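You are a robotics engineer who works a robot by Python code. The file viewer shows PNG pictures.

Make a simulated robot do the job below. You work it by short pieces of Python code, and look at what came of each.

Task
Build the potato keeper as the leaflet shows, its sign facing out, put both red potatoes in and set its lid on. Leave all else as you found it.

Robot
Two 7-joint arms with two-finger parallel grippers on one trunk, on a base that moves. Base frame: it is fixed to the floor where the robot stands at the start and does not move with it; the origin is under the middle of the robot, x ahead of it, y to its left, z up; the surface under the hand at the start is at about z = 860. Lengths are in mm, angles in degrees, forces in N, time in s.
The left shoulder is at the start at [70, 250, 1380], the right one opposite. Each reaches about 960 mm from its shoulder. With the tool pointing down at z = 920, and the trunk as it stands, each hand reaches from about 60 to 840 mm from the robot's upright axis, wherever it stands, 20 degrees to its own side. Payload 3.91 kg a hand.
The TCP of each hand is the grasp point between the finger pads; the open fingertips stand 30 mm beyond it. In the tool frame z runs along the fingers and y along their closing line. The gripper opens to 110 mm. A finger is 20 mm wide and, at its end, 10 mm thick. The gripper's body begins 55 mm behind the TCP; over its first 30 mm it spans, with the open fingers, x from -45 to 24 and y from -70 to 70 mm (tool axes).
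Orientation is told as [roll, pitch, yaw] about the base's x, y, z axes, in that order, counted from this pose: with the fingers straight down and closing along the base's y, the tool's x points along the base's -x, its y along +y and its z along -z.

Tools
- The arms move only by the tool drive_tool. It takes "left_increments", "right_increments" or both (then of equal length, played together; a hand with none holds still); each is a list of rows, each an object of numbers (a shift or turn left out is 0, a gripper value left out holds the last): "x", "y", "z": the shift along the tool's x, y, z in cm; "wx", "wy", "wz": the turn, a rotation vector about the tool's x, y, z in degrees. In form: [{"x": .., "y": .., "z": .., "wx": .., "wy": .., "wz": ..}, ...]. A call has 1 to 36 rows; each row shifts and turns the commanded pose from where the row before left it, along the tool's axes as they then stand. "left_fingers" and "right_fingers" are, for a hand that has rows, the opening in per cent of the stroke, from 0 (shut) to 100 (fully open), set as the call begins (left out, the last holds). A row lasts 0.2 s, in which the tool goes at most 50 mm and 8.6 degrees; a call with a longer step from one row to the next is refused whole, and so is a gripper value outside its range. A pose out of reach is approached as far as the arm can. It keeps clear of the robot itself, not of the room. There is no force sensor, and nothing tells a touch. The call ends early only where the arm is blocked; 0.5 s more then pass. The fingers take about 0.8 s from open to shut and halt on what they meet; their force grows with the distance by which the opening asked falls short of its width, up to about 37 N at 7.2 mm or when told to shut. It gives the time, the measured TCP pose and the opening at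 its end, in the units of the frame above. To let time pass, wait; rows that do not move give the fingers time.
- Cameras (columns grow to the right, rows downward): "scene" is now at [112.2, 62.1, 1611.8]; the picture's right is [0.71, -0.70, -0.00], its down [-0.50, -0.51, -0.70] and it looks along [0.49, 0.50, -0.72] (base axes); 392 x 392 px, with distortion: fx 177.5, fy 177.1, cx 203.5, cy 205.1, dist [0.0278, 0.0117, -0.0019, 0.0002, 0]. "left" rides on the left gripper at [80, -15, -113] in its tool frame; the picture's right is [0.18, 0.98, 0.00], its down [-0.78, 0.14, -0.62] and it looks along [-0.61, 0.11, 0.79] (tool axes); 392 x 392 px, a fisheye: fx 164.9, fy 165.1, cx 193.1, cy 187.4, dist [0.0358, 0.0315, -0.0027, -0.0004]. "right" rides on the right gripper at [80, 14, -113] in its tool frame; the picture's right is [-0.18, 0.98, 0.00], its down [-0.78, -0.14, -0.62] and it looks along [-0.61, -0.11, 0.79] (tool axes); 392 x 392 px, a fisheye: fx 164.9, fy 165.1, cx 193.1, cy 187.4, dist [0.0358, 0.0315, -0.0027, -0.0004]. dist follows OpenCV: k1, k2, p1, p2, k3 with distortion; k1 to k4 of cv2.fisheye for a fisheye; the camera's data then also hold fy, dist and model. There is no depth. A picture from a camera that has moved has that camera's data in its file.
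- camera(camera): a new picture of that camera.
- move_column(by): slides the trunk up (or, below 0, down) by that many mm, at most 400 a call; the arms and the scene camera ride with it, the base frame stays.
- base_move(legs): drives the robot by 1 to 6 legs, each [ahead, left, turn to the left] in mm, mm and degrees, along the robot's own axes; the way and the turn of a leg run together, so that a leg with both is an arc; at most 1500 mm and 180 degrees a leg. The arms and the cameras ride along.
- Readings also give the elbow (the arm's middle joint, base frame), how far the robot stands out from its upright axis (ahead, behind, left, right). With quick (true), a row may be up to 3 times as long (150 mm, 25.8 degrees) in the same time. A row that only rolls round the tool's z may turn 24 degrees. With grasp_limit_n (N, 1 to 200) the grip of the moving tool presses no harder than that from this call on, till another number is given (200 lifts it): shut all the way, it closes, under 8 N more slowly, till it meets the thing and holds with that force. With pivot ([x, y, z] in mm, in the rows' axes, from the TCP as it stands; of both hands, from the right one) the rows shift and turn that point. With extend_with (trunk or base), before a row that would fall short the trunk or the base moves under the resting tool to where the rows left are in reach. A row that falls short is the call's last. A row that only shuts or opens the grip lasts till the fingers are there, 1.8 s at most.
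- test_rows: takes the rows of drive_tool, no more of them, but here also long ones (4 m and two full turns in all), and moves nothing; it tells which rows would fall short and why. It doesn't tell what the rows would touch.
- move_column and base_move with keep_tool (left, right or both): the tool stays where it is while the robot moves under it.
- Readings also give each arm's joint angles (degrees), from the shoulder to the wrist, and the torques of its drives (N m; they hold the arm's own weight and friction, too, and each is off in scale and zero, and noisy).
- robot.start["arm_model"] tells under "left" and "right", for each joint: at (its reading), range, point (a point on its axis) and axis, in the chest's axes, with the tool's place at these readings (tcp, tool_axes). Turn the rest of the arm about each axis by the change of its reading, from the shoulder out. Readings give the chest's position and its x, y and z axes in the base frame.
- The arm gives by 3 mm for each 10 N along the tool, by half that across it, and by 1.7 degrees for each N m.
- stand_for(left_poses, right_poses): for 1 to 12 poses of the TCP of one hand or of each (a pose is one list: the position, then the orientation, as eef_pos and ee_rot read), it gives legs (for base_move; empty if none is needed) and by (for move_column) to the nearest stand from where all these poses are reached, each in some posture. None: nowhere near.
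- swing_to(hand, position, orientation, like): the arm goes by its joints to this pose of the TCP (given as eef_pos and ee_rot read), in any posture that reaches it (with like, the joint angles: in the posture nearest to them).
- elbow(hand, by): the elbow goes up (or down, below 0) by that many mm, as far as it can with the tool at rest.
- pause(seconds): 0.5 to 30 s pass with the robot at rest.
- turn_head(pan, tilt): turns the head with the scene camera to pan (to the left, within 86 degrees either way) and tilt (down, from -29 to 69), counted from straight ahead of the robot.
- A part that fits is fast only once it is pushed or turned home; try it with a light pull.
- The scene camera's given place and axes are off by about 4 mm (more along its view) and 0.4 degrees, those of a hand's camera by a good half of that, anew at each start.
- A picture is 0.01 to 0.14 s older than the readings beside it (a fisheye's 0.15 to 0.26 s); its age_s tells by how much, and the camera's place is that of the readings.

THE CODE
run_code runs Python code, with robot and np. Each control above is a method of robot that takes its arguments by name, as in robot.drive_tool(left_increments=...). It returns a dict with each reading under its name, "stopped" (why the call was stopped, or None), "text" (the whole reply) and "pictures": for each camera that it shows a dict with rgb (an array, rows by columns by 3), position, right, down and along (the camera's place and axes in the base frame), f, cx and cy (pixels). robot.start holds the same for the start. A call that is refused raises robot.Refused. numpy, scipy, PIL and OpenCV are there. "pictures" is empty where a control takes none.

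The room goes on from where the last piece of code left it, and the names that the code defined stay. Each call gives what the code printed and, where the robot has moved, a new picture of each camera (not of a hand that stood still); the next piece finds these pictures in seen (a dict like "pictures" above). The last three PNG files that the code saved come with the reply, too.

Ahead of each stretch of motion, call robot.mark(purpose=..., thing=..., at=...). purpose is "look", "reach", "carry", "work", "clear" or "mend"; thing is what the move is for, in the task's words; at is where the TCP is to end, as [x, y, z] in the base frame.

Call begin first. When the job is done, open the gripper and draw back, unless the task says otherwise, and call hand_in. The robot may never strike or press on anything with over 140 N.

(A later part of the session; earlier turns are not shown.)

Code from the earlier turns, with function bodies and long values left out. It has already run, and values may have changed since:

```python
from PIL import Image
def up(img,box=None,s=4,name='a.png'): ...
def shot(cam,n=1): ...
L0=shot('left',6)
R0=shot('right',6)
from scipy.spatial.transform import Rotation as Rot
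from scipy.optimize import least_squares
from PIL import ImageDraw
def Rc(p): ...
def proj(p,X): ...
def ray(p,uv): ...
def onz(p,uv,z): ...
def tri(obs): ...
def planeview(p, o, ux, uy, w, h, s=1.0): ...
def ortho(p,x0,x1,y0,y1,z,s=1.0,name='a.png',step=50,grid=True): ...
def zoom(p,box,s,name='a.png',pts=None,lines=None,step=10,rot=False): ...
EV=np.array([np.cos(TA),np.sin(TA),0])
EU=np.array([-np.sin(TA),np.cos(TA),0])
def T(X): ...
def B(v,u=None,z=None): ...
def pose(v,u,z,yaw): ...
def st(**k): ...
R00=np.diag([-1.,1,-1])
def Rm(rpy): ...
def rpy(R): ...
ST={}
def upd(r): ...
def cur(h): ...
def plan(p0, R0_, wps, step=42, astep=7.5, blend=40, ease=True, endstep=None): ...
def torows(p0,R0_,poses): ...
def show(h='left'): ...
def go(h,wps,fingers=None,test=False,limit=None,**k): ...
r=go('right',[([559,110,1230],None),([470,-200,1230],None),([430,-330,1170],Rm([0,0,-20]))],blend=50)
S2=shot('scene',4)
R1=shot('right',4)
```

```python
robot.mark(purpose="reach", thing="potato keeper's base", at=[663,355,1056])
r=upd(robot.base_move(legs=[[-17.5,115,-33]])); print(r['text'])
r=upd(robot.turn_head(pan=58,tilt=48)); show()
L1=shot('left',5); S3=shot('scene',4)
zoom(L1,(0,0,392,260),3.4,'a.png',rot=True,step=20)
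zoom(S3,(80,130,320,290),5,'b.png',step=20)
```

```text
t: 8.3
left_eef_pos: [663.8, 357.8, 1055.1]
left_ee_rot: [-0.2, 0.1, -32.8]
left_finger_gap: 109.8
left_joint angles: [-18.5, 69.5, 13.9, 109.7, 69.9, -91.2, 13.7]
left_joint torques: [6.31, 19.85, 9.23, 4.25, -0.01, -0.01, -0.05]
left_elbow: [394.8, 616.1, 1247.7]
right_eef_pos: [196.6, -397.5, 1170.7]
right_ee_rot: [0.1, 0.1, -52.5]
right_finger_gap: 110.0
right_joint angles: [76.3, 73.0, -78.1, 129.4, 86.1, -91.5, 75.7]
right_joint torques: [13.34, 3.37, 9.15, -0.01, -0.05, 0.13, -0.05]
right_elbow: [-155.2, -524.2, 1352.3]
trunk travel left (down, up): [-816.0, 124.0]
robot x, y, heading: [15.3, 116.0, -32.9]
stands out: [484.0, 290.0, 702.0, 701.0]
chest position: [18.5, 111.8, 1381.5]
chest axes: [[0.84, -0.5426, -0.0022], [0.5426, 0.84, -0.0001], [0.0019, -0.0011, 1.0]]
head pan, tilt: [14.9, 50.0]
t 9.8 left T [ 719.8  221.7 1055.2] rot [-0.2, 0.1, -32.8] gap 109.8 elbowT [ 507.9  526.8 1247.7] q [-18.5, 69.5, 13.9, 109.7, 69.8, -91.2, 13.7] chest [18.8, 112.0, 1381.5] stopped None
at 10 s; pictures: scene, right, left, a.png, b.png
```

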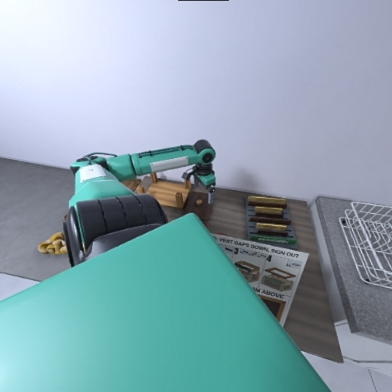

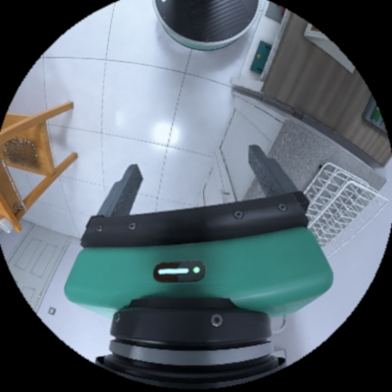

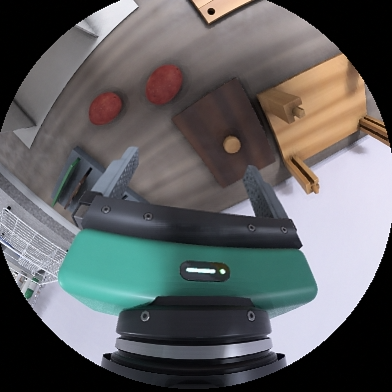

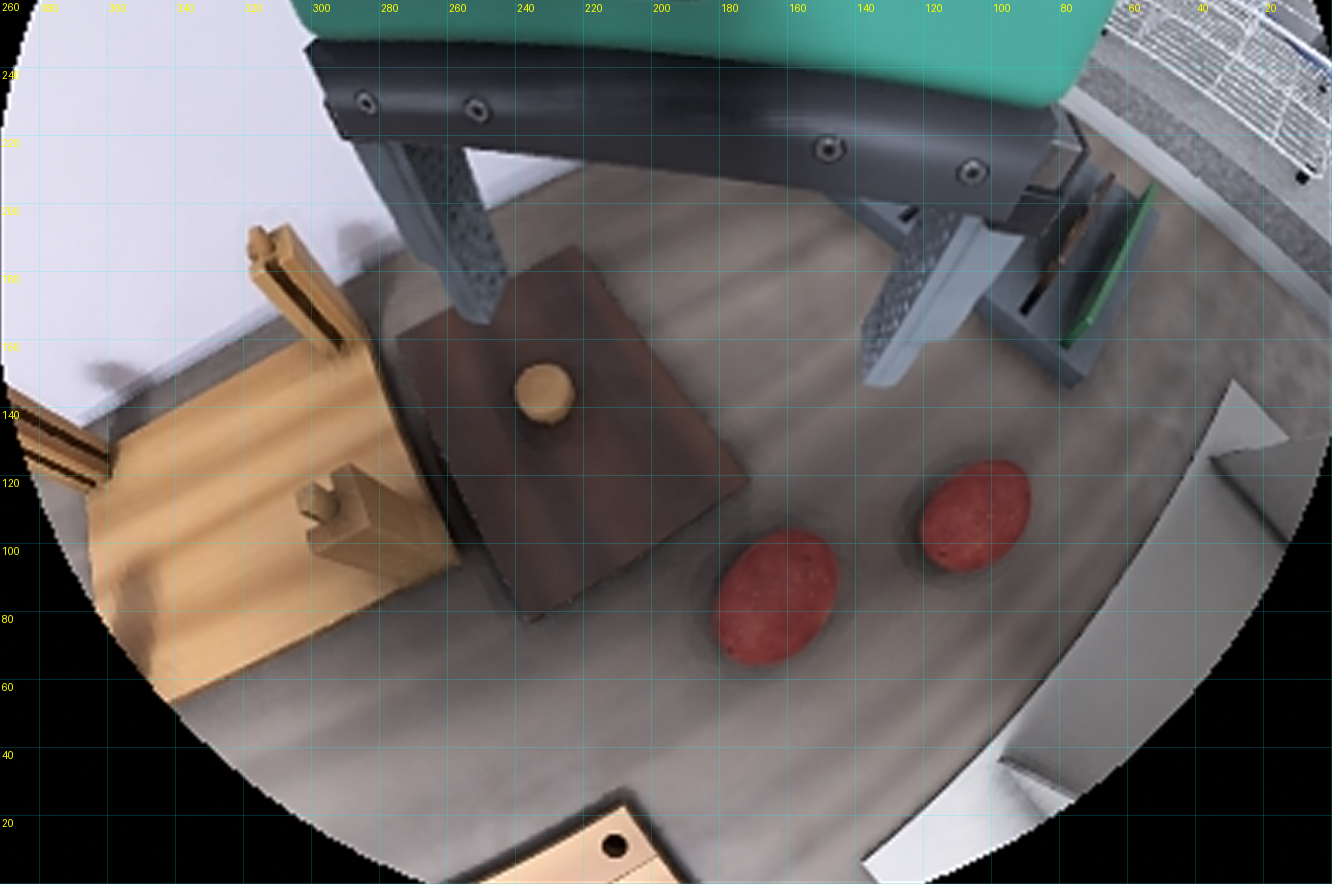

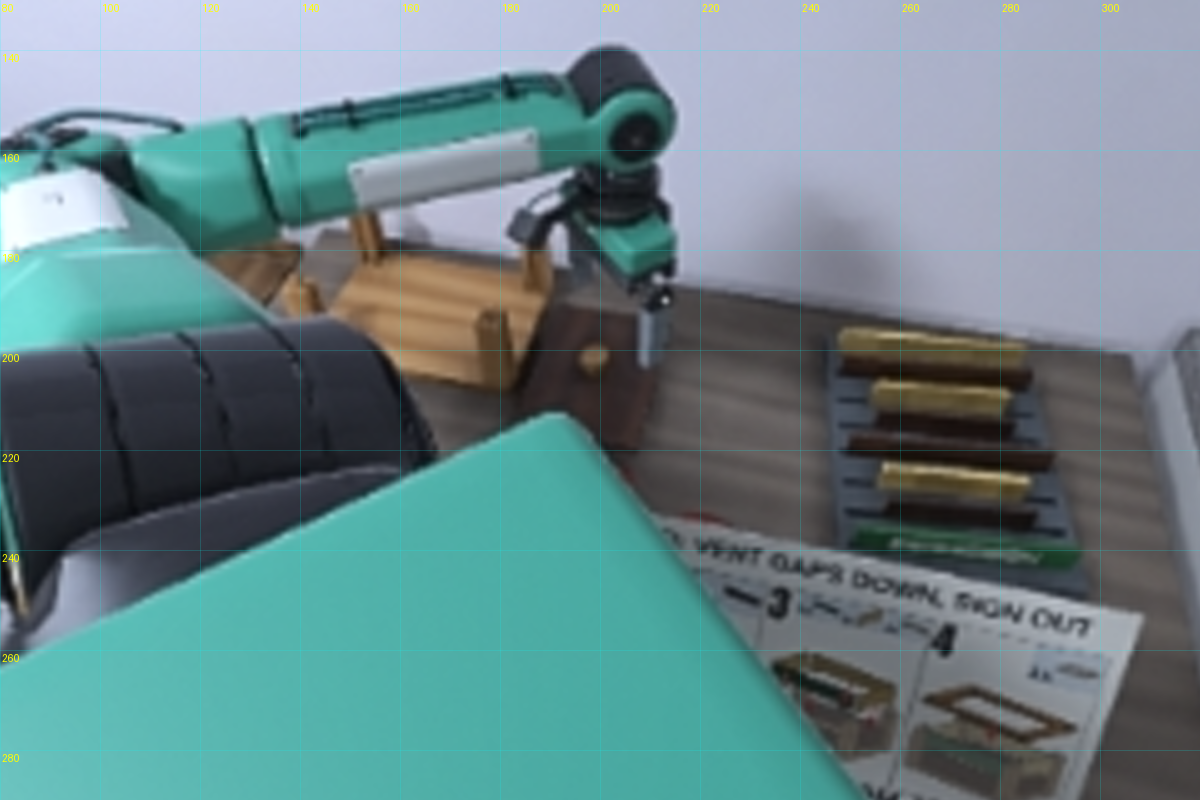

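```python
zoom(L1,(245,75,335,205),9,'a.png',rot=True)
zoom(L1,(325,40,392,160),9,'b.png',rot=True)
def orthoT(p,v0,v1,u0,u1,z,s=1.0,name='a.png',step=20,lines=None,gain=1):
    a=planeview(p,B(v1,u1,z),-EU,-EV,u1-u0,v1-v0,s)
    if gain!=1: a=(255*(a/255.)**(1/gain)).astype(np.uint8)
    im=Image.fromarray(a); d=ImageDraw.Draw(im,'RGBA')
    if step:
        for x in range(int(np.ceil(v0/step))*step,int(v1)+1,step):
            d.line([(0,(v1-x)*s),(im.width,(v1-x)*s)],fill=(0,255,255,50)); d.text((2,(v1-x)*s),str(x),fill=(255,255,0,255))
        for y in range(int(np.ceil(u0/step))*step,int(u1)+1,step):
            d.line([((u1-y)*s,0),((u1-y)*s,im.height)],fill=(0,255,255,50)); d.text(((u1-y)*s+2,2),str(y),fill=(255,255,0,255))
    if lines is not None:
        for l in lines:
            t=T(l); d.line([((u1-b)*s,(v1-a)*s) for a,b,_ in t],fill=(255,0,255,200))
    if name: im.save(name)
    return im
orthoT(L1,520,1000,60,640,868,2.2,'c.png')
```

```text
at 10 s; pictures: a.png, b.png, c.png
```

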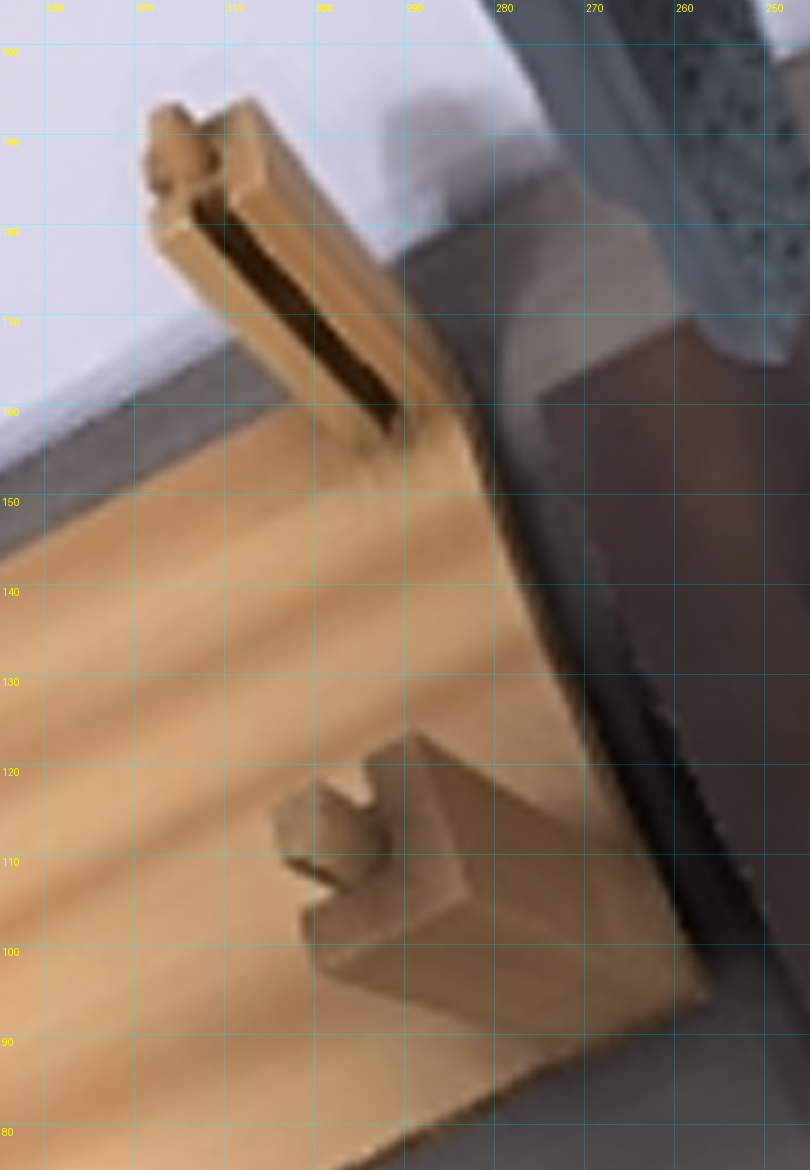

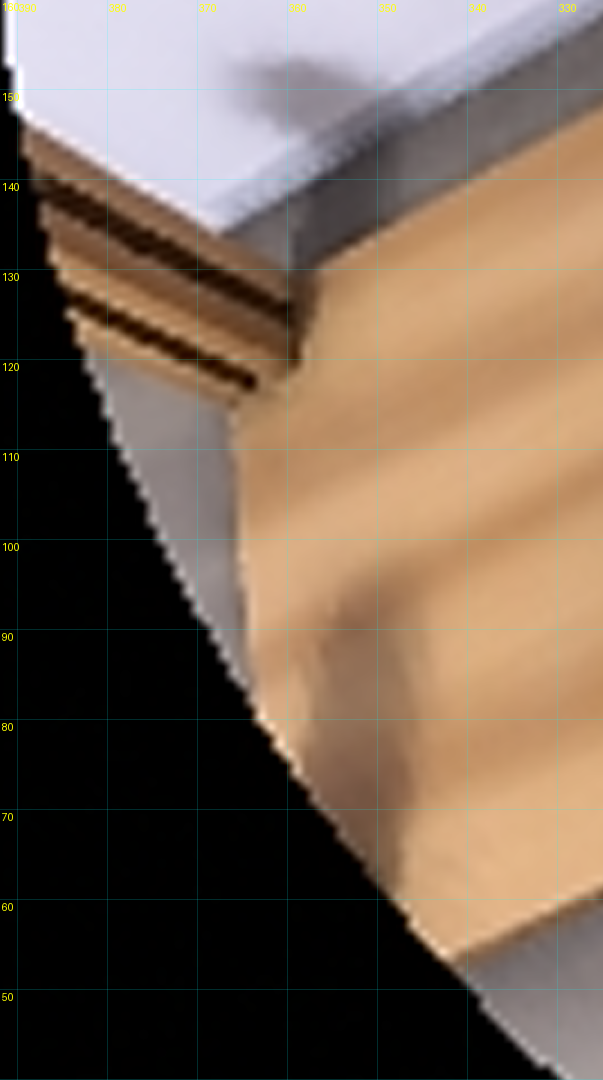

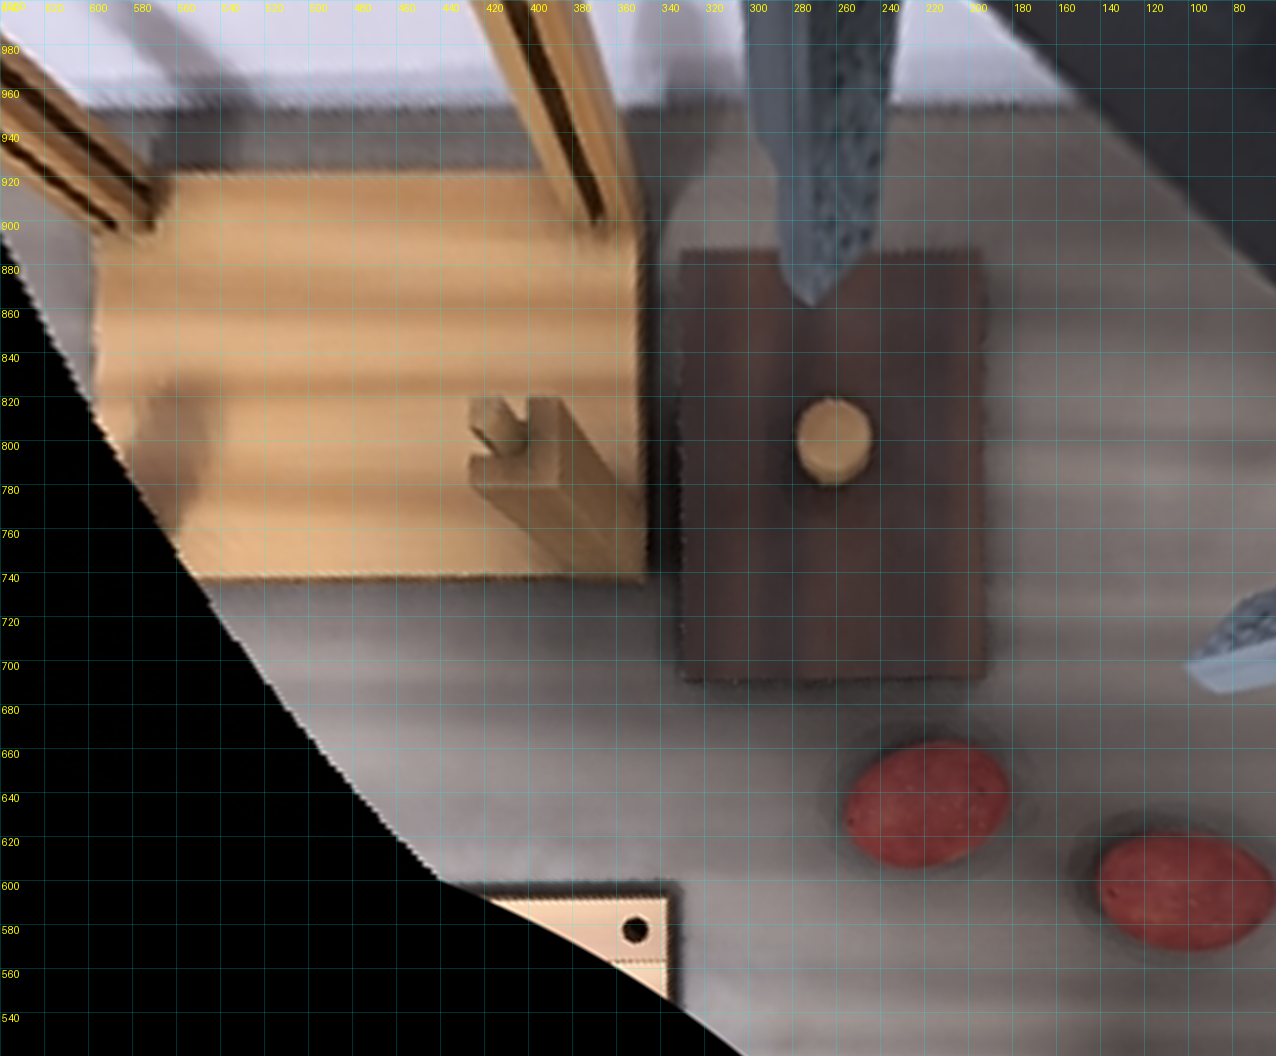

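```python
np.set_printoptions(precision=2,suppress=True,linewidth=150)
def seg(a,b,n=12): return np.linspace(np.array(a,float),np.array(b,float),n)
def boxedges(c0,c1):
    E=[]
    for i in range(3):
        j,k=[a for a in range(3) if a!=i]
        for a in (c0[j],c1[j]):
            for b in (c0[k],c1[k]):
                p=np.zeros(3);q=np.zeros(3);p[j]=q[j]=a;p[k]=q[k]=b;p[i]=c0[i];q[i]=c1[i];E.append(seg(p,q))
    return E
def lshot(n=5):
    p=shot('left',n); p['tcp'],p['Rt']=cur('left'); p['gap']=ST['left_finger_gap']; return p
L1['tcp'],L1['Rt']=cur('left'); L1['gap']=109.8
L0['tcp'],L0['Rt']=np.array([411.6,557.9,1054.0]),Rm([-0.1,0.1,0]); L0['gap']=109.8
for p in (L0,L1): print(p['Rt'].T@(p['position']-p['tcp']), (Rc(p)@p['Rt']*100))
def fingers(p,gap):
    E=boxedges([-10,gap/2,0],[10,gap/2+10,30])+boxedges([-10,-gap/2-10,0],[10,-gap/2,30])
    return [e@p['Rt'].T+p['tcp'] for e in E]
ls=[proj(L1,e) for e in fingers(L1,109.8)]
zoom(L1,(85,135,155,205),14,'a.png',rot=True,lines=ls); zoom(L1,(230,155,300,225),14,'b.png',rot=True,lines=ls)
for n,o in dict(FRtopOuter=[(L1,(307,194)),(R0,(359.5,225.5))],FRtopInner=[(L1,(317.3,178)),(R0,(369,217))],NRtop=[(L1,(288.5,123.5)),(R0,(379,184))],NRbot=[(L1,(256.3,94.2)),(R0,(351,150.5))],
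   knob=[(L1,(231.3,144.5)),(R0,(329.5,184))],lidNL=[(L1,(236.3,77)),(R0,(349,136.3))],lidNR=[(L1,(171.3,118.3)),(R0,(301,151.3))],hole=[(L1,(210.8,11.3)),(R0,(361.2,83.3))]).items():
    X,e=tri(o); print(n,T(X),e)
```

```text
[  79.9   -14.1  -114.34] [[ 17.82  98.4    0.  ]
 [-77.58  14.05 -61.51]
 [-60.53  10.96  78.84]]
[  81.01  -13.46 -114.31] [[ 17.75  98.41  -0.19]
 [-77.64  13.88 -61.48]
 [-60.48  11.06  78.87]]
FRtopOuter [914.25 349.31 966.49] [[0.01, -0.4], [-0.05, 0.27]]
FRtopInner [890.75 375.49 964.89] [[-0.02, 0.25], [0.04, -0.16]]
NRtop [763.61 347.54 967.02] [[0.07, -0.61], [-0.17, 0.35]]
NRbot [736.99 348.58 863.73] [[-0.02, 0.16], [0.06, -0.11]]
knob [784.99 261.46 898.4 ] [[-0.01, 0.11], [0.03, -0.08]]
lidNL [691.95 329.58 868.18] [[-0.02, 0.22], [0.08, -0.15]]
lidNR [691.6  194.44 870.77] [[-0.0, -0.14], [-0.04, 0.11]]
hole [578.22 350.46 871.59] [[0.0, -0.39], [-0.18, 0.25]]
at 10 s; pictures: a.png, b.png
```

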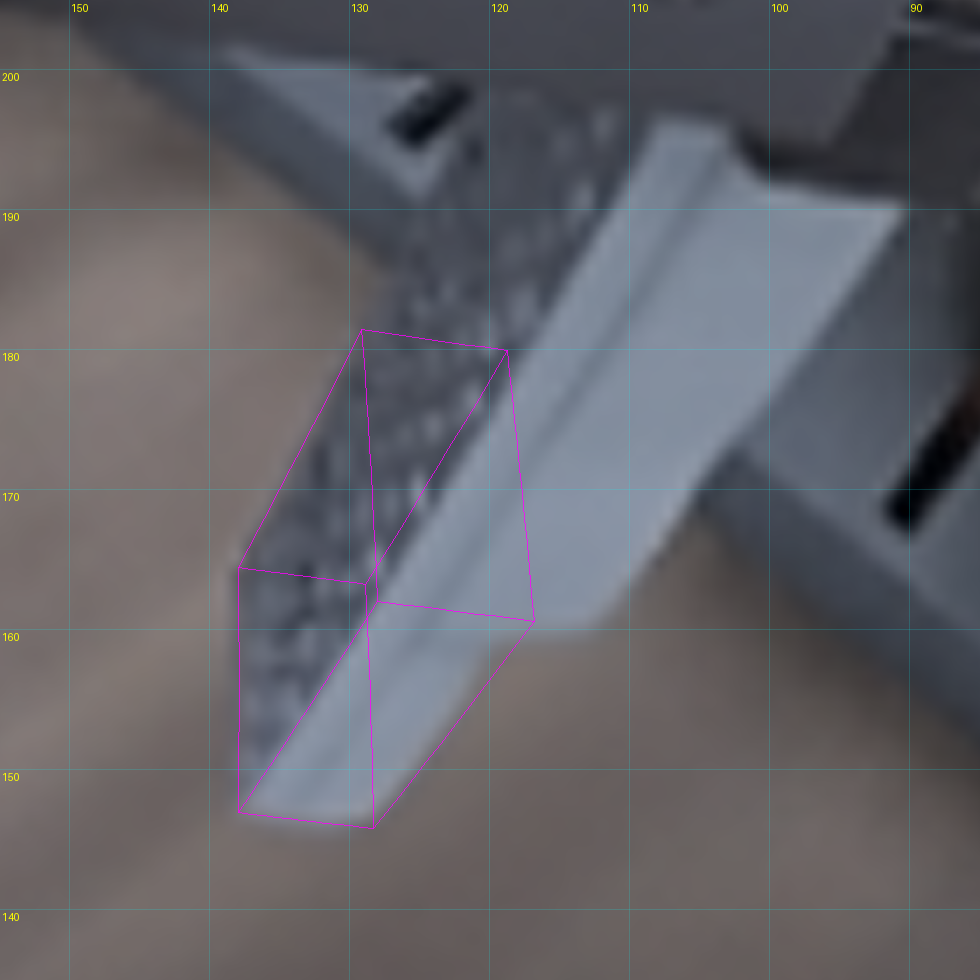

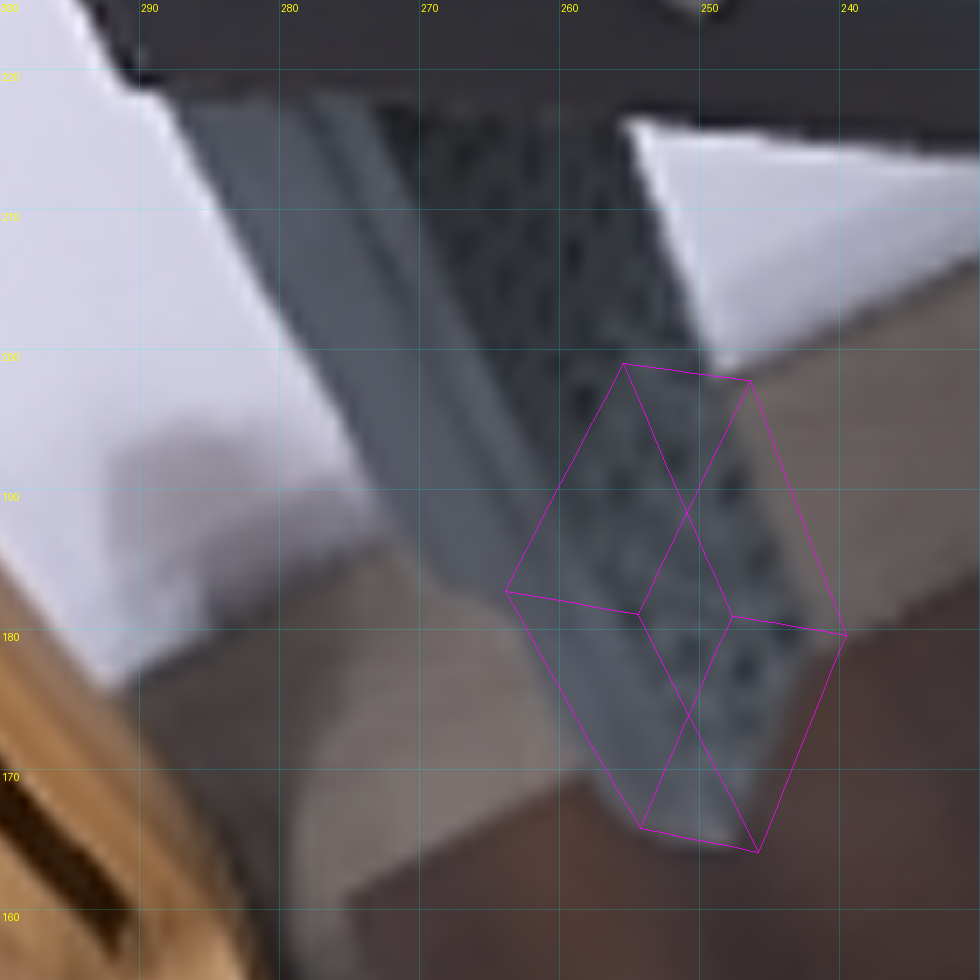

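```python
def Y(a): return Rm([0,0,a])
robot.mark(purpose="reach", thing="potato keeper's base", at=list(B(750,362,965)))
r=go('left',[(B(750,362,1030),Y(-78.7))],fingers=55)
print(r['text'])
L2=lshot()
for p in (r['pictures']['left'],L2): print(p['position'],L2['Rt'].T@(p['position']-L2['tcp']), (Rc(p)@L2['Rt']*100))
zoom(L2,(0,0,392,260),3.4,'a.png',rot=True,step=20)
```

```text
t 12.6 left T [ 750.12  363.77 1031.2 ] rot [-0.1, -0.1, -78.5] gap 60.5 elbowT [ 437.53  569.3  1238.9 ] q [-40.8, 62.5, 39.1, 99.7, 69.2, -88.5, -53.5] chest [19.4, 111.7, 1379.6] stopped None
t: 12.6
left_eef_pos: [664.3, 503.7, 1031.2]
left_ee_rot: [-0.1, -0.1, -78.5]
left_finger_gap: 60.5
left_joint angles: [-40.8, 62.5, 39.1, 99.7, 69.2, -88.5, -53.5]
left_joint torques: [2.78, 17.69, 9.1, 4.01, -0.01, -0.04, 0.04]
left_elbow: [317.5, 644.0, 1238.9]
right_eef_pos: [196.1, -397.5, 1170.5]
right_ee_rot: [0.0, 0.1, -52.5]
right_finger_gap: 110.0
right_joint angles: [76.3, 72.9, -78.1, 129.3, 86.1, -91.5, 75.6]
right_joint torques: [12.86, 4.13, 9.24, 0.32, -0.03, 0.22, -0.05]
right_elbow: [-155.2, -524.2, 1352.3]
left joints allow a turn about the tool's z of: [120.0, -240.0]
trunk travel left (down, up): [-816.0, 124.0]
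robot x, y, heading: [15.3, 115.9, -32.8]
stands out: [484.0, 290.0, 750.0, 701.0]
chest position: [19.4, 111.7, 1379.6]
chest axes: [[0.8404, -0.542, -0.0019], [0.542, 0.8404, -0.0005], [0.0019, -0.0006, 1.0]]
head pan, tilt: [58.0, 48.1]
Traceback (most recent call last):
  File "code16", line 7, in <module>
    for p in (r['pictures']['left'],L2): print(p['position'],L2['Rt'].T@(p['position']-L2['tcp']), (Rc(p)@L2['Rt']*100))
              ~~~~~~~~~~~~~^^^^^^^^
KeyError: 'left'
at 13 s; pictures: scene, left
```

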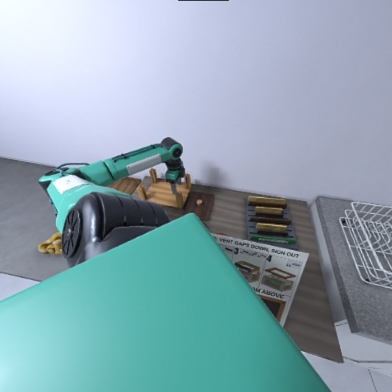

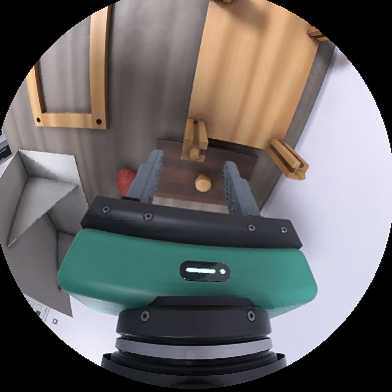

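```python
for p in (seen['left'],L2): print(p['position'],L2['Rt'].T@(p['position']-L2['tcp']), (Rc(p)@L2['Rt']*100))
print(robot.camera(camera='left').keys())
zoom(L2,(165,105,235,175),15,'a.png',rot=False,step=10)
zoom(L2,(255,120,325,190),15,'b.png',rot=False,step=10)
orthoT(L2,400,1000,160,660,871,1.9,'c.png')
```

```text
[ 634.3  579.5 1144.8] [  80.06  -14.48 -113.71] [[ 17.85  98.39  -0.03]
 [-77.47  14.03 -61.66]
 [-60.66  11.03  78.73]]
[ 634.3  579.5 1144.8] [  80.06  -14.48 -113.71] [[ 17.85  98.39  -0.03]
 [-77.47  14.03 -61.66]
 [-60.66  11.03  78.73]]
dict_keys(['stopped', 'text', 'taken', 'pictures'])
at 13 s; pictures: a.png, b.png, c.png
```

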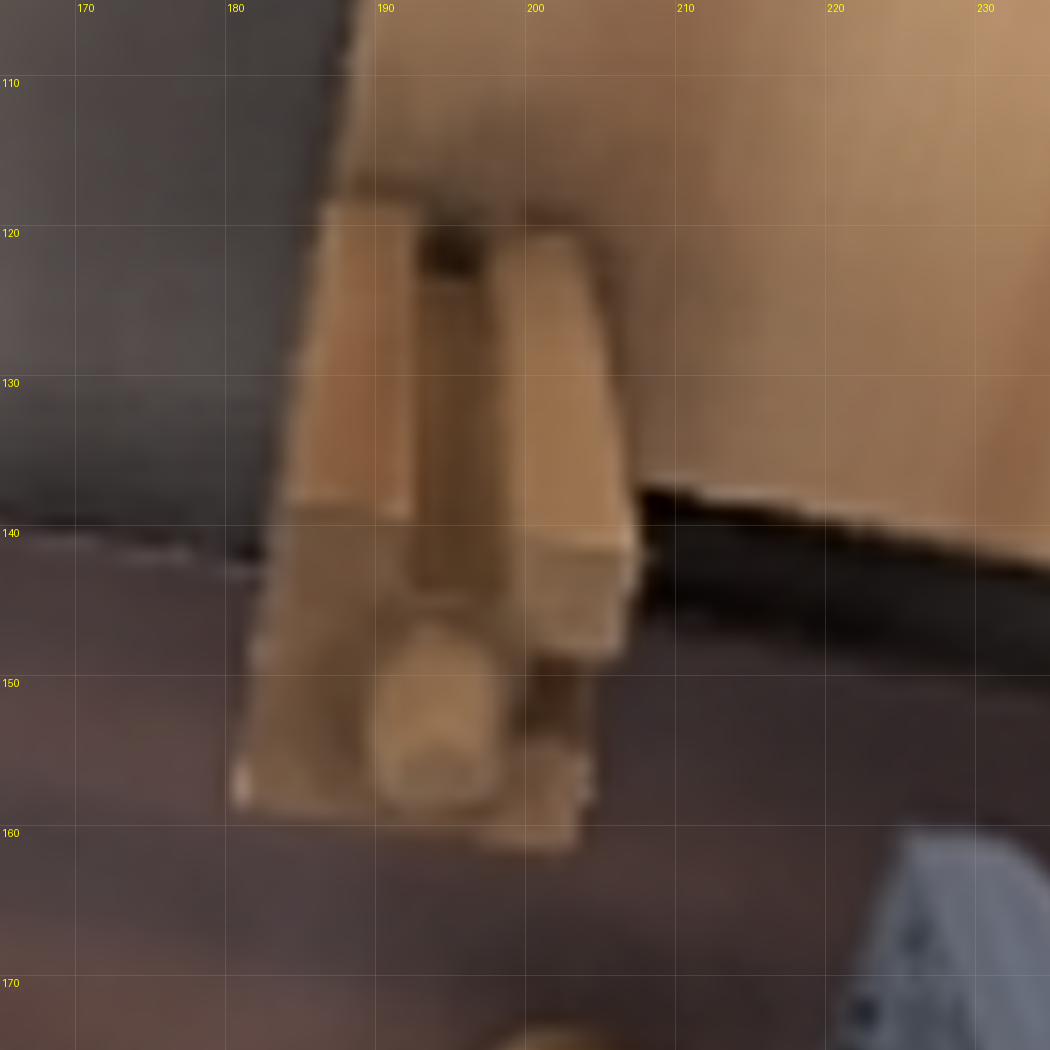

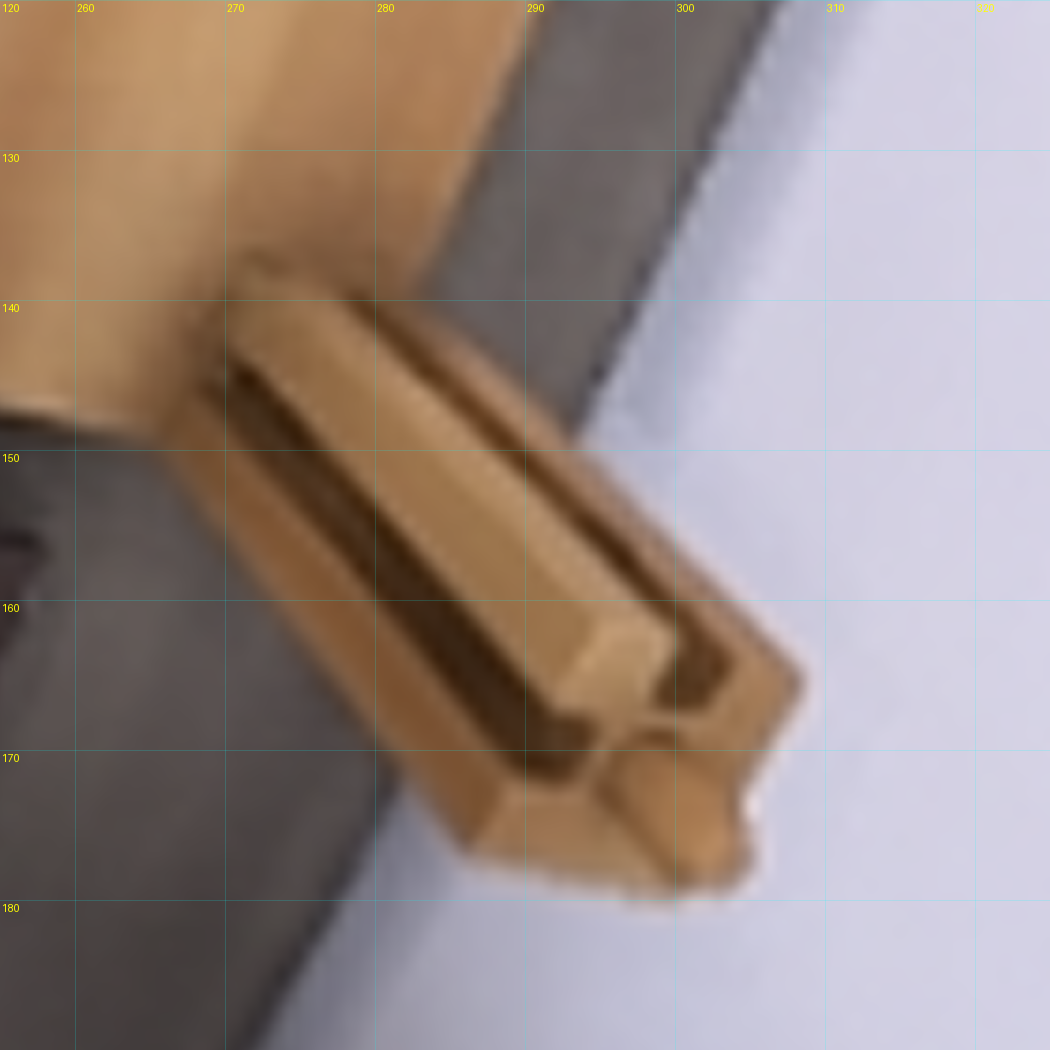

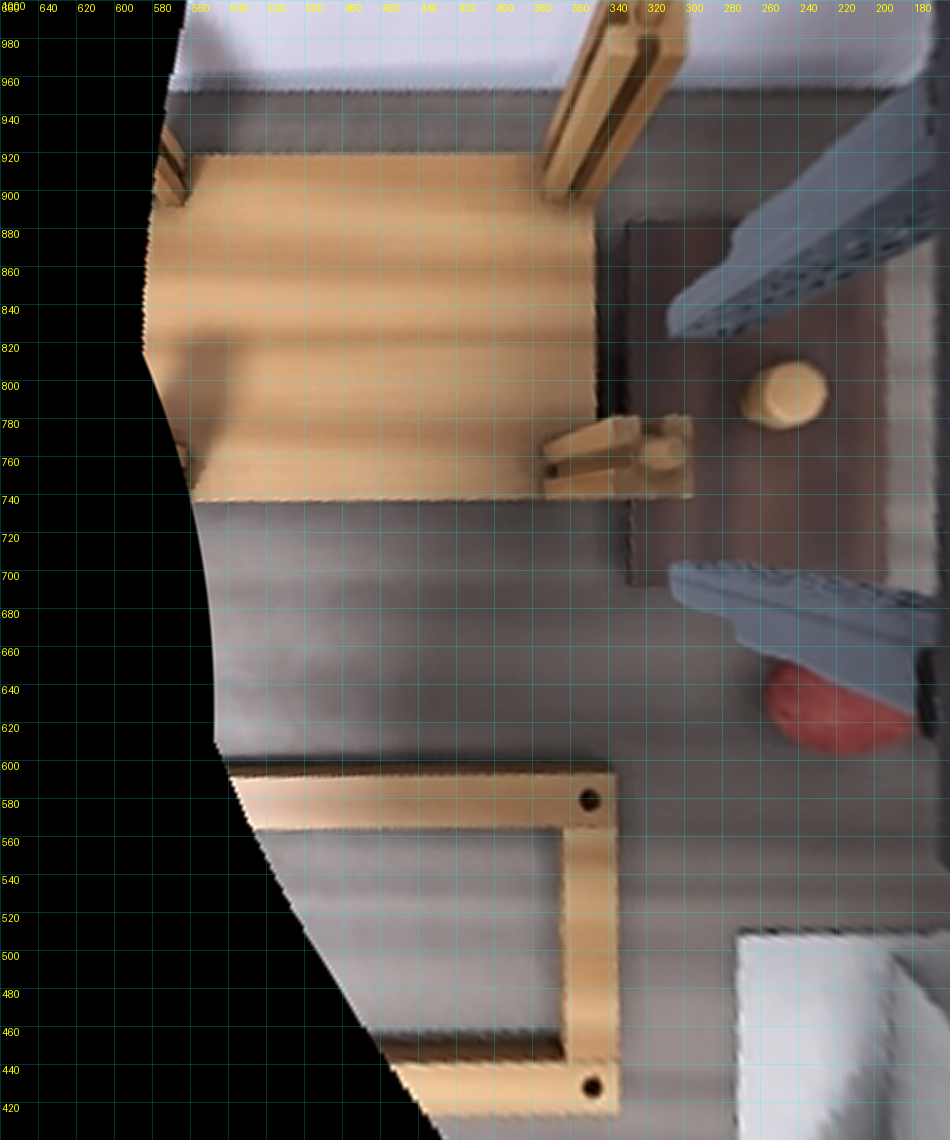

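```python
from scipy.ndimage import map_coordinates, gaussian_filter
def Rz(a): a=np.radians(a); return np.array([[np.cos(a),-np.sin(a),0],[np.sin(a),np.cos(a),0],[0,0,1.]])
# keeper model, local axes: x toward wall, y to the left, z absolute
KD=dict(W=180.,L=240.,ps=28.,gw=8.,gd=7.5,zt=965.,zp=871.)
def keeper_geo(d):
    W,L,ps,gw,gd,zt,zp=[d[k] for k in('W','L','ps','gw','gd','zt','zp')]
    E=[];BX=[([-W/2,-L/2,860],[W/2,L/2,zp])]; h=ps/2; g=gw/2
    for sx in(-1,1):
        for sy in(-1,1):
            c=np.array([sx*(W/2-h),sy*(L/2-h)]); f=lambda a,b,z:np.array([c[0]+sx*a,c[1]+sy*b,z])
            poly=[(h,h),(h,-h),(g,-h),(g,-h+gd),(-g,-h+gd),(-g,-h),(-h,-h),(-h,-g),(-h+gd,-g),(-h+gd,g),(-h,g),(-h,h)]
            for i in range(12):
                a,b=poly[i],poly[(i+1)%12]; E.append((f(*a,zt),f(*b,zt),'top'))
                if i not in(3,4,8,9): E.append((f(*a,zp+12),f(*a,zt),'vert'))
            for a0,b0,a1,b1 in[(g,-h,h,h),(-h,g,g,h),(-h+gd,-h+gd,g,g),(-h,-h,-g,-g),(-h+gd,-h+gd-1,-g,-g),(-h+gd-1,-h+gd,-g,-g)]:
                p,q=f(a0,b0,zp),f(a1,b1,zt); BX.append((np.minimum(p,q),np.maximum(p,q)))
            p,q=f(-5,-5,zt),f(5,5,zt+14); BX.append((np.minimum(p,q),np.maximum(p,q)))
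    for s in(-1,1):
        E.append((np.array([s*W/2,-L/2+ps,zp]),np.array([s*W/2,L/2-ps,zp]),'plate'))
        E.append((np.array([-W/2+ps,s*L/2,zp]),np.array([W/2-ps,s*L/2,zp]),'plate'))
    return E,BX
def occl(C,X,BX,eps=0.15):
    D=X-C; o=np.zeros(len(X),bool); D=np.where(np.abs(D)<1e-9,1e-9,D)
    for a,b in BX:
        a=np.array(a)+eps;b=np.array(b)-eps
        t0=(a-C)/D;t1=(b-C)/D; tn=np.minimum(t0,t1).max(1); tf=np.maximum(t0,t1).min(1)
        o|=(tn<tf)&(tn<1)&(tf>0)
    return o
def gripboxes(gap):
    g=gap/2
    return [([-13,g-2,-5],[13,g+13,33]),([-13,-g-13,-5],[13,-g+2,33]),([-13,g-2,-60],[13,g+19,3]),([-13,-g-19,-60],[13,-g+2,3]),([-47,-72,-200],[26,72,-53])]
def gripocc(p,X,extra=[]):
    return occl((p['position']-p['tcp'])@p['Rt'],(X-p['tcp'])@p['Rt'],gripboxes(p['gap'])+extra)
def inview(p,uv): return (np.hypot(uv[:,0]-p['cx'],uv[:,1]-p['cy'])<192)&(uv.min(1)>3)&(uv.max(1)<388)
def edgesearch(p,uv,nrm,rng=2.0,thr=3.0):
    if 'f32' not in p: p['f32']=[gaussian_filter(p['rgb'][...,c].astype(float),0.5) for c in range(3)]
    ts=np.arange(-rng-1,rng+1.01,0.125); tg=np.stack([-nrm[:,1],nrm[:,0]],1); prof=0
    for o in(-.7,0,.7):
        Q=uv[:,None]+nrm[:,None]*ts[None,:,None]+tg[:,None]*o
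        prof=prof+np.stack([map_coordinates(c,[Q[...,1],Q[...,0]],order=3,mode='nearest') for c in p['f32']],-1)/3
    G=np.linalg.norm(prof[:,8:]-prof[:,:-8],axis=-1)/np.sqrt(3); tc=ts[4:-4]
    off=np.full(len(uv),np.nan); w=np.zeros(len(uv))
    for i,g in enumerate(G):
        k=np.where((g[1:-1]>g[:-2])&(g[1:-1]>=g[2:])&(g[1:-1]>thr))[0]+1
        if len(k)==0: continue
        j=k[np.argmax(g[k]*np.exp(-tc[k]**2/(2*(rng*0.7)**2)))]
        den=g[j-1]-2*g[j]+g[j+1]; off[i]=tc[j]+(0.125*0.5*(g[j-1]-g[j+1])/den if den<0 else 0); w[i]=min(1,g[j]/12)
    return off,w
def sample_edges(p,Ew,occ,spacing=2.0,margin=1.3):
    # Ew: list of (A,B,tag) in base frame; returns edge index, t for visible samples
    I=[];Tt=[]
    for i,(a,b,tag) in enumerate(Ew):
        uv=proj(p,seg(a,b,5))
        if uv.min()<-500: continue
        ln=np.linalg.norm(np.diff(uv,axis=0),axis=1).sum()
        if ln<2*margin+0.5: continue
        n=max(1,min(25,int((ln-2*margin)/spacing)+1)); t=np.linspace(margin/ln,1-margin/ln,n) if n>1 else np.array([.5])
        I+= [i]*n; Tt+=list(t)
    I=np.array(I);Tt=np.array(Tt); A=np.array([e[0] for e in Ew]);Bb=np.array([e[1] for e in Ew])
    X=A[I]+(Bb[I]-A[I])*Tt[:,None]; ok=inview(p,proj(p,X))&~occ(X)
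    return I[ok],Tt[ok]
def pts_of(Ew,I,Tt):
    A=np.array([e[0] for e in Ew]);Bb=np.array([e[1] for e in Ew]); D=Bb[I]-A[I]
    return A[I]+D*Tt[:,None],D/np.linalg.norm(D,axis=1)[:,None]
def fit_edges(x0,model,sig=None,rngs=(3,2,1.3,1.0),verbose=True,scale=0.3):
    # model(x) -> list of (picture(with pose), edges, occ)
    x=np.array(x0,float); x00=x.copy()
    for rng in rngs:
        obs=[]
        for p,Ew,occ in model(x):
            I,Tt=sample_edges(p,Ew,occ)
            if len(I)==0: obs.append(None); continue
            X,D=pts_of(Ew,I,Tt); uv=proj(p,X); tg=proj(p,X+D*.1)-uv; tg/=np.linalg.norm(tg,axis=1)[:,None]; n=np.stack([-tg[:,1],tg[:,0]],1)
            off,w=edgesearch(p,uv,n,rng); ok=~np.isnan(off)
            obs.append((I[ok],Tt[ok],(uv+n*np.nan_to_num(off)[:,None])[ok],n[ok],w[ok]))
        def res(x,raw=False):
            R=[]
            for (p,Ew,occ),o in zip(model(x),obs):
                if o is None: continue
                X,_=pts_of(Ew,o[0],o[1]); R.append(((proj(p,X)-o[2])*o[3]).sum(1)*(1 if raw else o[4]))
            if raw: return R
            if sig is not None: R.append((x-x00)/np.array(sig)*scale)
            return np.concatenate(R)
        s=least_squares(res,x,loss='cauchy',f_scale=scale*max(1,rng/1.5),x_scale=1.0,diff_step=None); x=s.x
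    try: sd=np.sqrt(np.diag(np.linalg.inv(s.jac.T@s.jac)))*scale
    except: sd=None
    if verbose: print('n',[len(r) for r in res(x,True)],'mad',[round(float(np.median(np.abs(r))),2) for r in res(x,True)])
    return x,sd,obs
def kworld(kp,d):
    E,BX=keeper_geo(d); R=Rz(kp[2]); o=B(kp[0],kp[1],0)
    return [(R@a+o,R@b+o,t) for a,b,t in E],(lambda C,X:occl((C-o)@R,(X-o)@R,BX))
def vislines(p,Ew,occ,col=(255,0,255,220)):
    out=[]
    for a,b,t in Ew:
        X=seg(a,b,25); uv=proj(p,X); ok=~occ(X)&inview(p,uv)
        for i in range(24):
            if ok[i] and ok[i+1]: out.append((uv[i:i+2],col))
    return out
names=list(KD)
def m1(x):
    d=dict(zip(names,x[3:10])); Ew,oc=kworld(x[:3],d); out=[]
    for j,p in enumerate((L1,L2)):
        if j==0:
            L1.setdefault('f32',[gaussian_filter(p['rgb'][...,c].astype(float),0.5) for c in range(3)]); p=dict(p); p['position']=p['position']+x[10:13]
        out.append((p,Ew,lambda X,p=p:oc(p['position'],X)|gripocc(p,X)))
    return out
x,sd,obs=fit_edges([827.5,469,11.3]+[KD[k] for k in names]+[0,0,0],m1,sig=[50,50,10,10,10,3,3,3,10,3,1,1,1])
print(x[:3],dict(zip(names,np.round(x[3:10],2))),x[10:],sd)
M=m1(x)
zoom(L2,(165,100,325,190),8,'a.png',lines=vislines(*M[1]),step=0)
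zoom(L1,(245,45,392,205),7,'b.png',rot=True,lines=vislines(*M[0]),step=0)
```

```text
n [267, 294] mad [0.1, 0.14]
[826.35 468.3   11.76] {'W': np.float64(179.43), 'L': np.float64(240.01), 'ps': np.float64(27.62), 'gw': np.float64(7.77), 'gd': np.float64(6.37), 'zt': np.float64(966.61), 'zp': np.float64(875.48)} [ 0.09 -0.22  0.71] [0.5  0.23 0.04 0.98 1.33 0.16 0.13 0.25 0.99 1.49 0.3  1.02 0.36]
at 13 s; pictures: a.png, b.png
```

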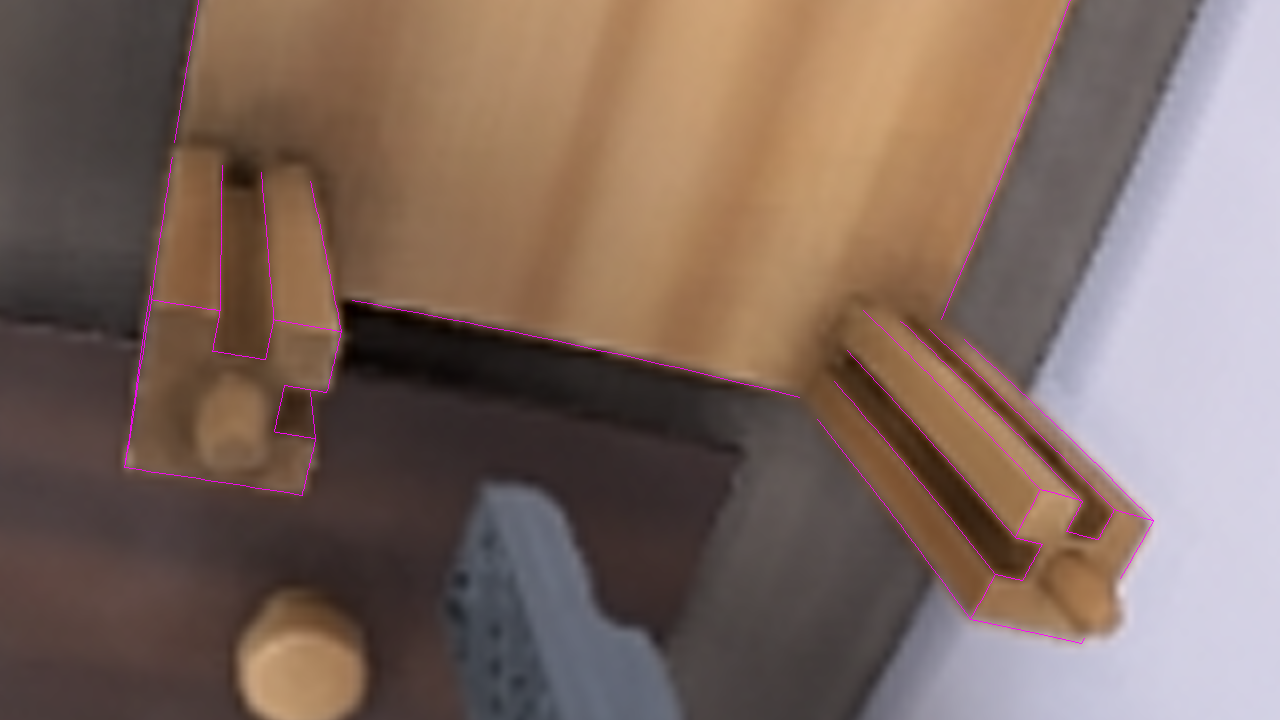

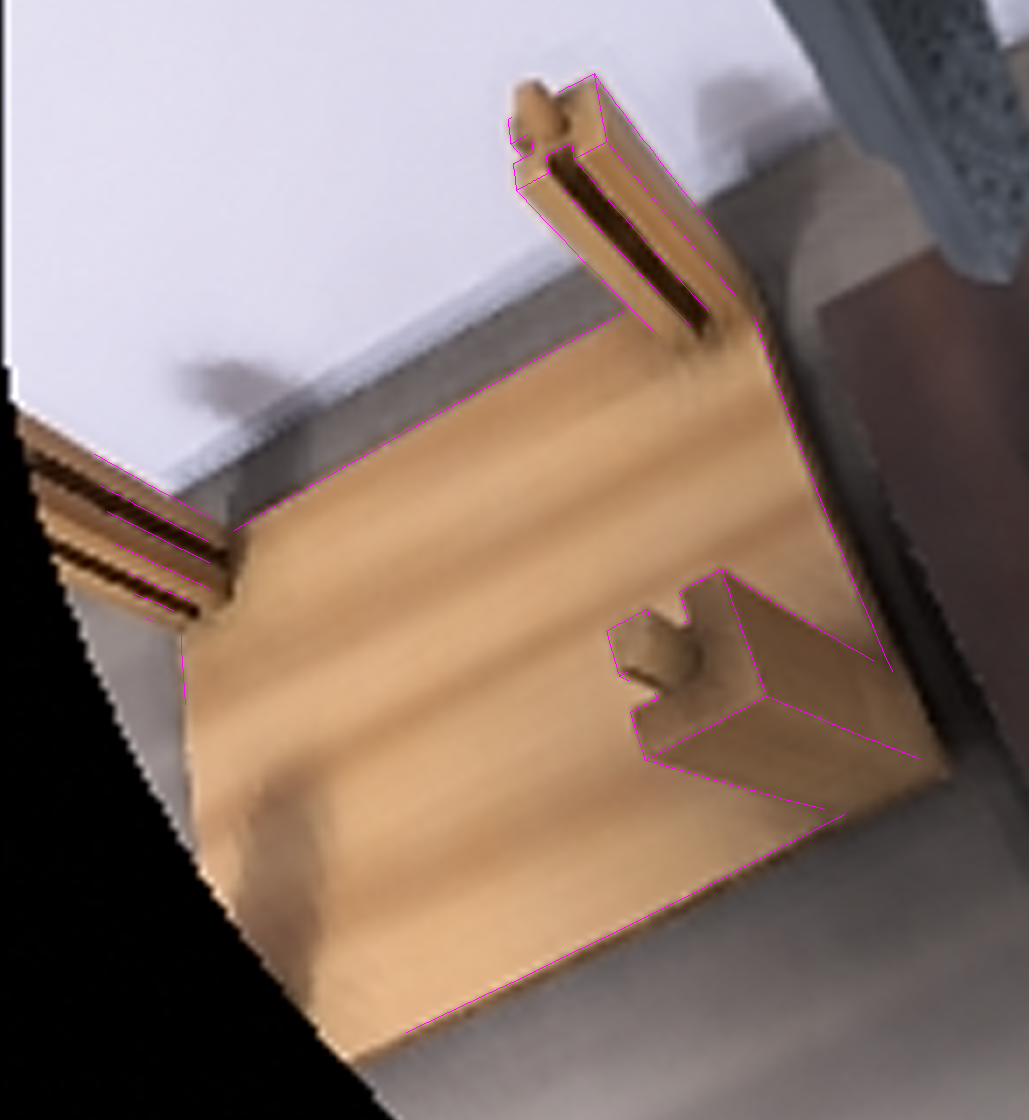

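```python
r=go('left',[(B(751,362,966),Y(-78.3))],step=30)
def grip(h,pct,limit=None):
    a={h+'_increments':[{}],h+'_fingers':pct}
    if limit is not None: a['grasp_limit_n']=limit
    r=upd(robot.drive_tool(**a)); show(h); return r
grip('left',0)
L3=lshot(3)
robot.mark(purpose="carry", thing="potato keeper's base", at=list(B(696,362,966)))
p,R=cur('left')
r=go('left',[(p-8*EV,None)],step=8)
L4=lshot(3)
a=zoom(L3,(100,60,340,220),3,None,step=20); b=zoom(L4,(100,60,340,220),3,None,step=20)
def cat(ims,name,vert=False):
    W=max(i.width for i in ims) if vert else sum(i.width for i in ims); H=sum(i.height for i in ims) if vert else max(i.height for i in ims)
    o=Image.new('RGB',(W,H)); k=0
    for i in ims: o.paste(i,(0,k) if vert else (k,0)); k+=i.height if vert else i.width
    o.save(name)
cat([a,b],'a.png')
print(L3['position'],L3['Rt'].T@(L3['position']-L3['tcp']),L4['position'],L4['Rt'].T@(L4['position']-L4['tcp']))
```

```text
t 13.9 left T [751.71 361.51 966.6 ] rot [0.2, 0.0, -78.6] gap 60.5 elbowT [ 444.56  561.58 1229.  ] q [-37.6, 62.8, 27.7, 95.0, 67.1, -79.4, -53.4] chest [19.4, 111.8, 1380.1] stopped None
t 14.7 left T [751.94 361.67 966.4 ] rot [0.1, 0.0, -78.5] gap 27.8 elbowT [ 447.3   563.07 1230.8 ] q [-37.5, 62.9, 27.6, 94.9, 67.3, -79.5, -53.4] chest [19.5, 111.7, 1380.1] stopped None
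t 15.5 left T [744.51 361.73 968.1 ] rot [0.1, 0.0, -79.1] gap 27.8 elbowT [ 442.16  563.89 1229.2 ] q [-38.7, 62.2, 28.6, 96.3, 66.8, -79.7, -53.5] chest [19.9, 112.0, 1380.1] stopped None
[ 634.8  578.2 1080. ] [  80.99  -15.67 -113.63] [ 629.3  576.6 1080.2] [  80.28  -14.79 -112.13]
at 15 s; pictures: scene, left, a.png
```

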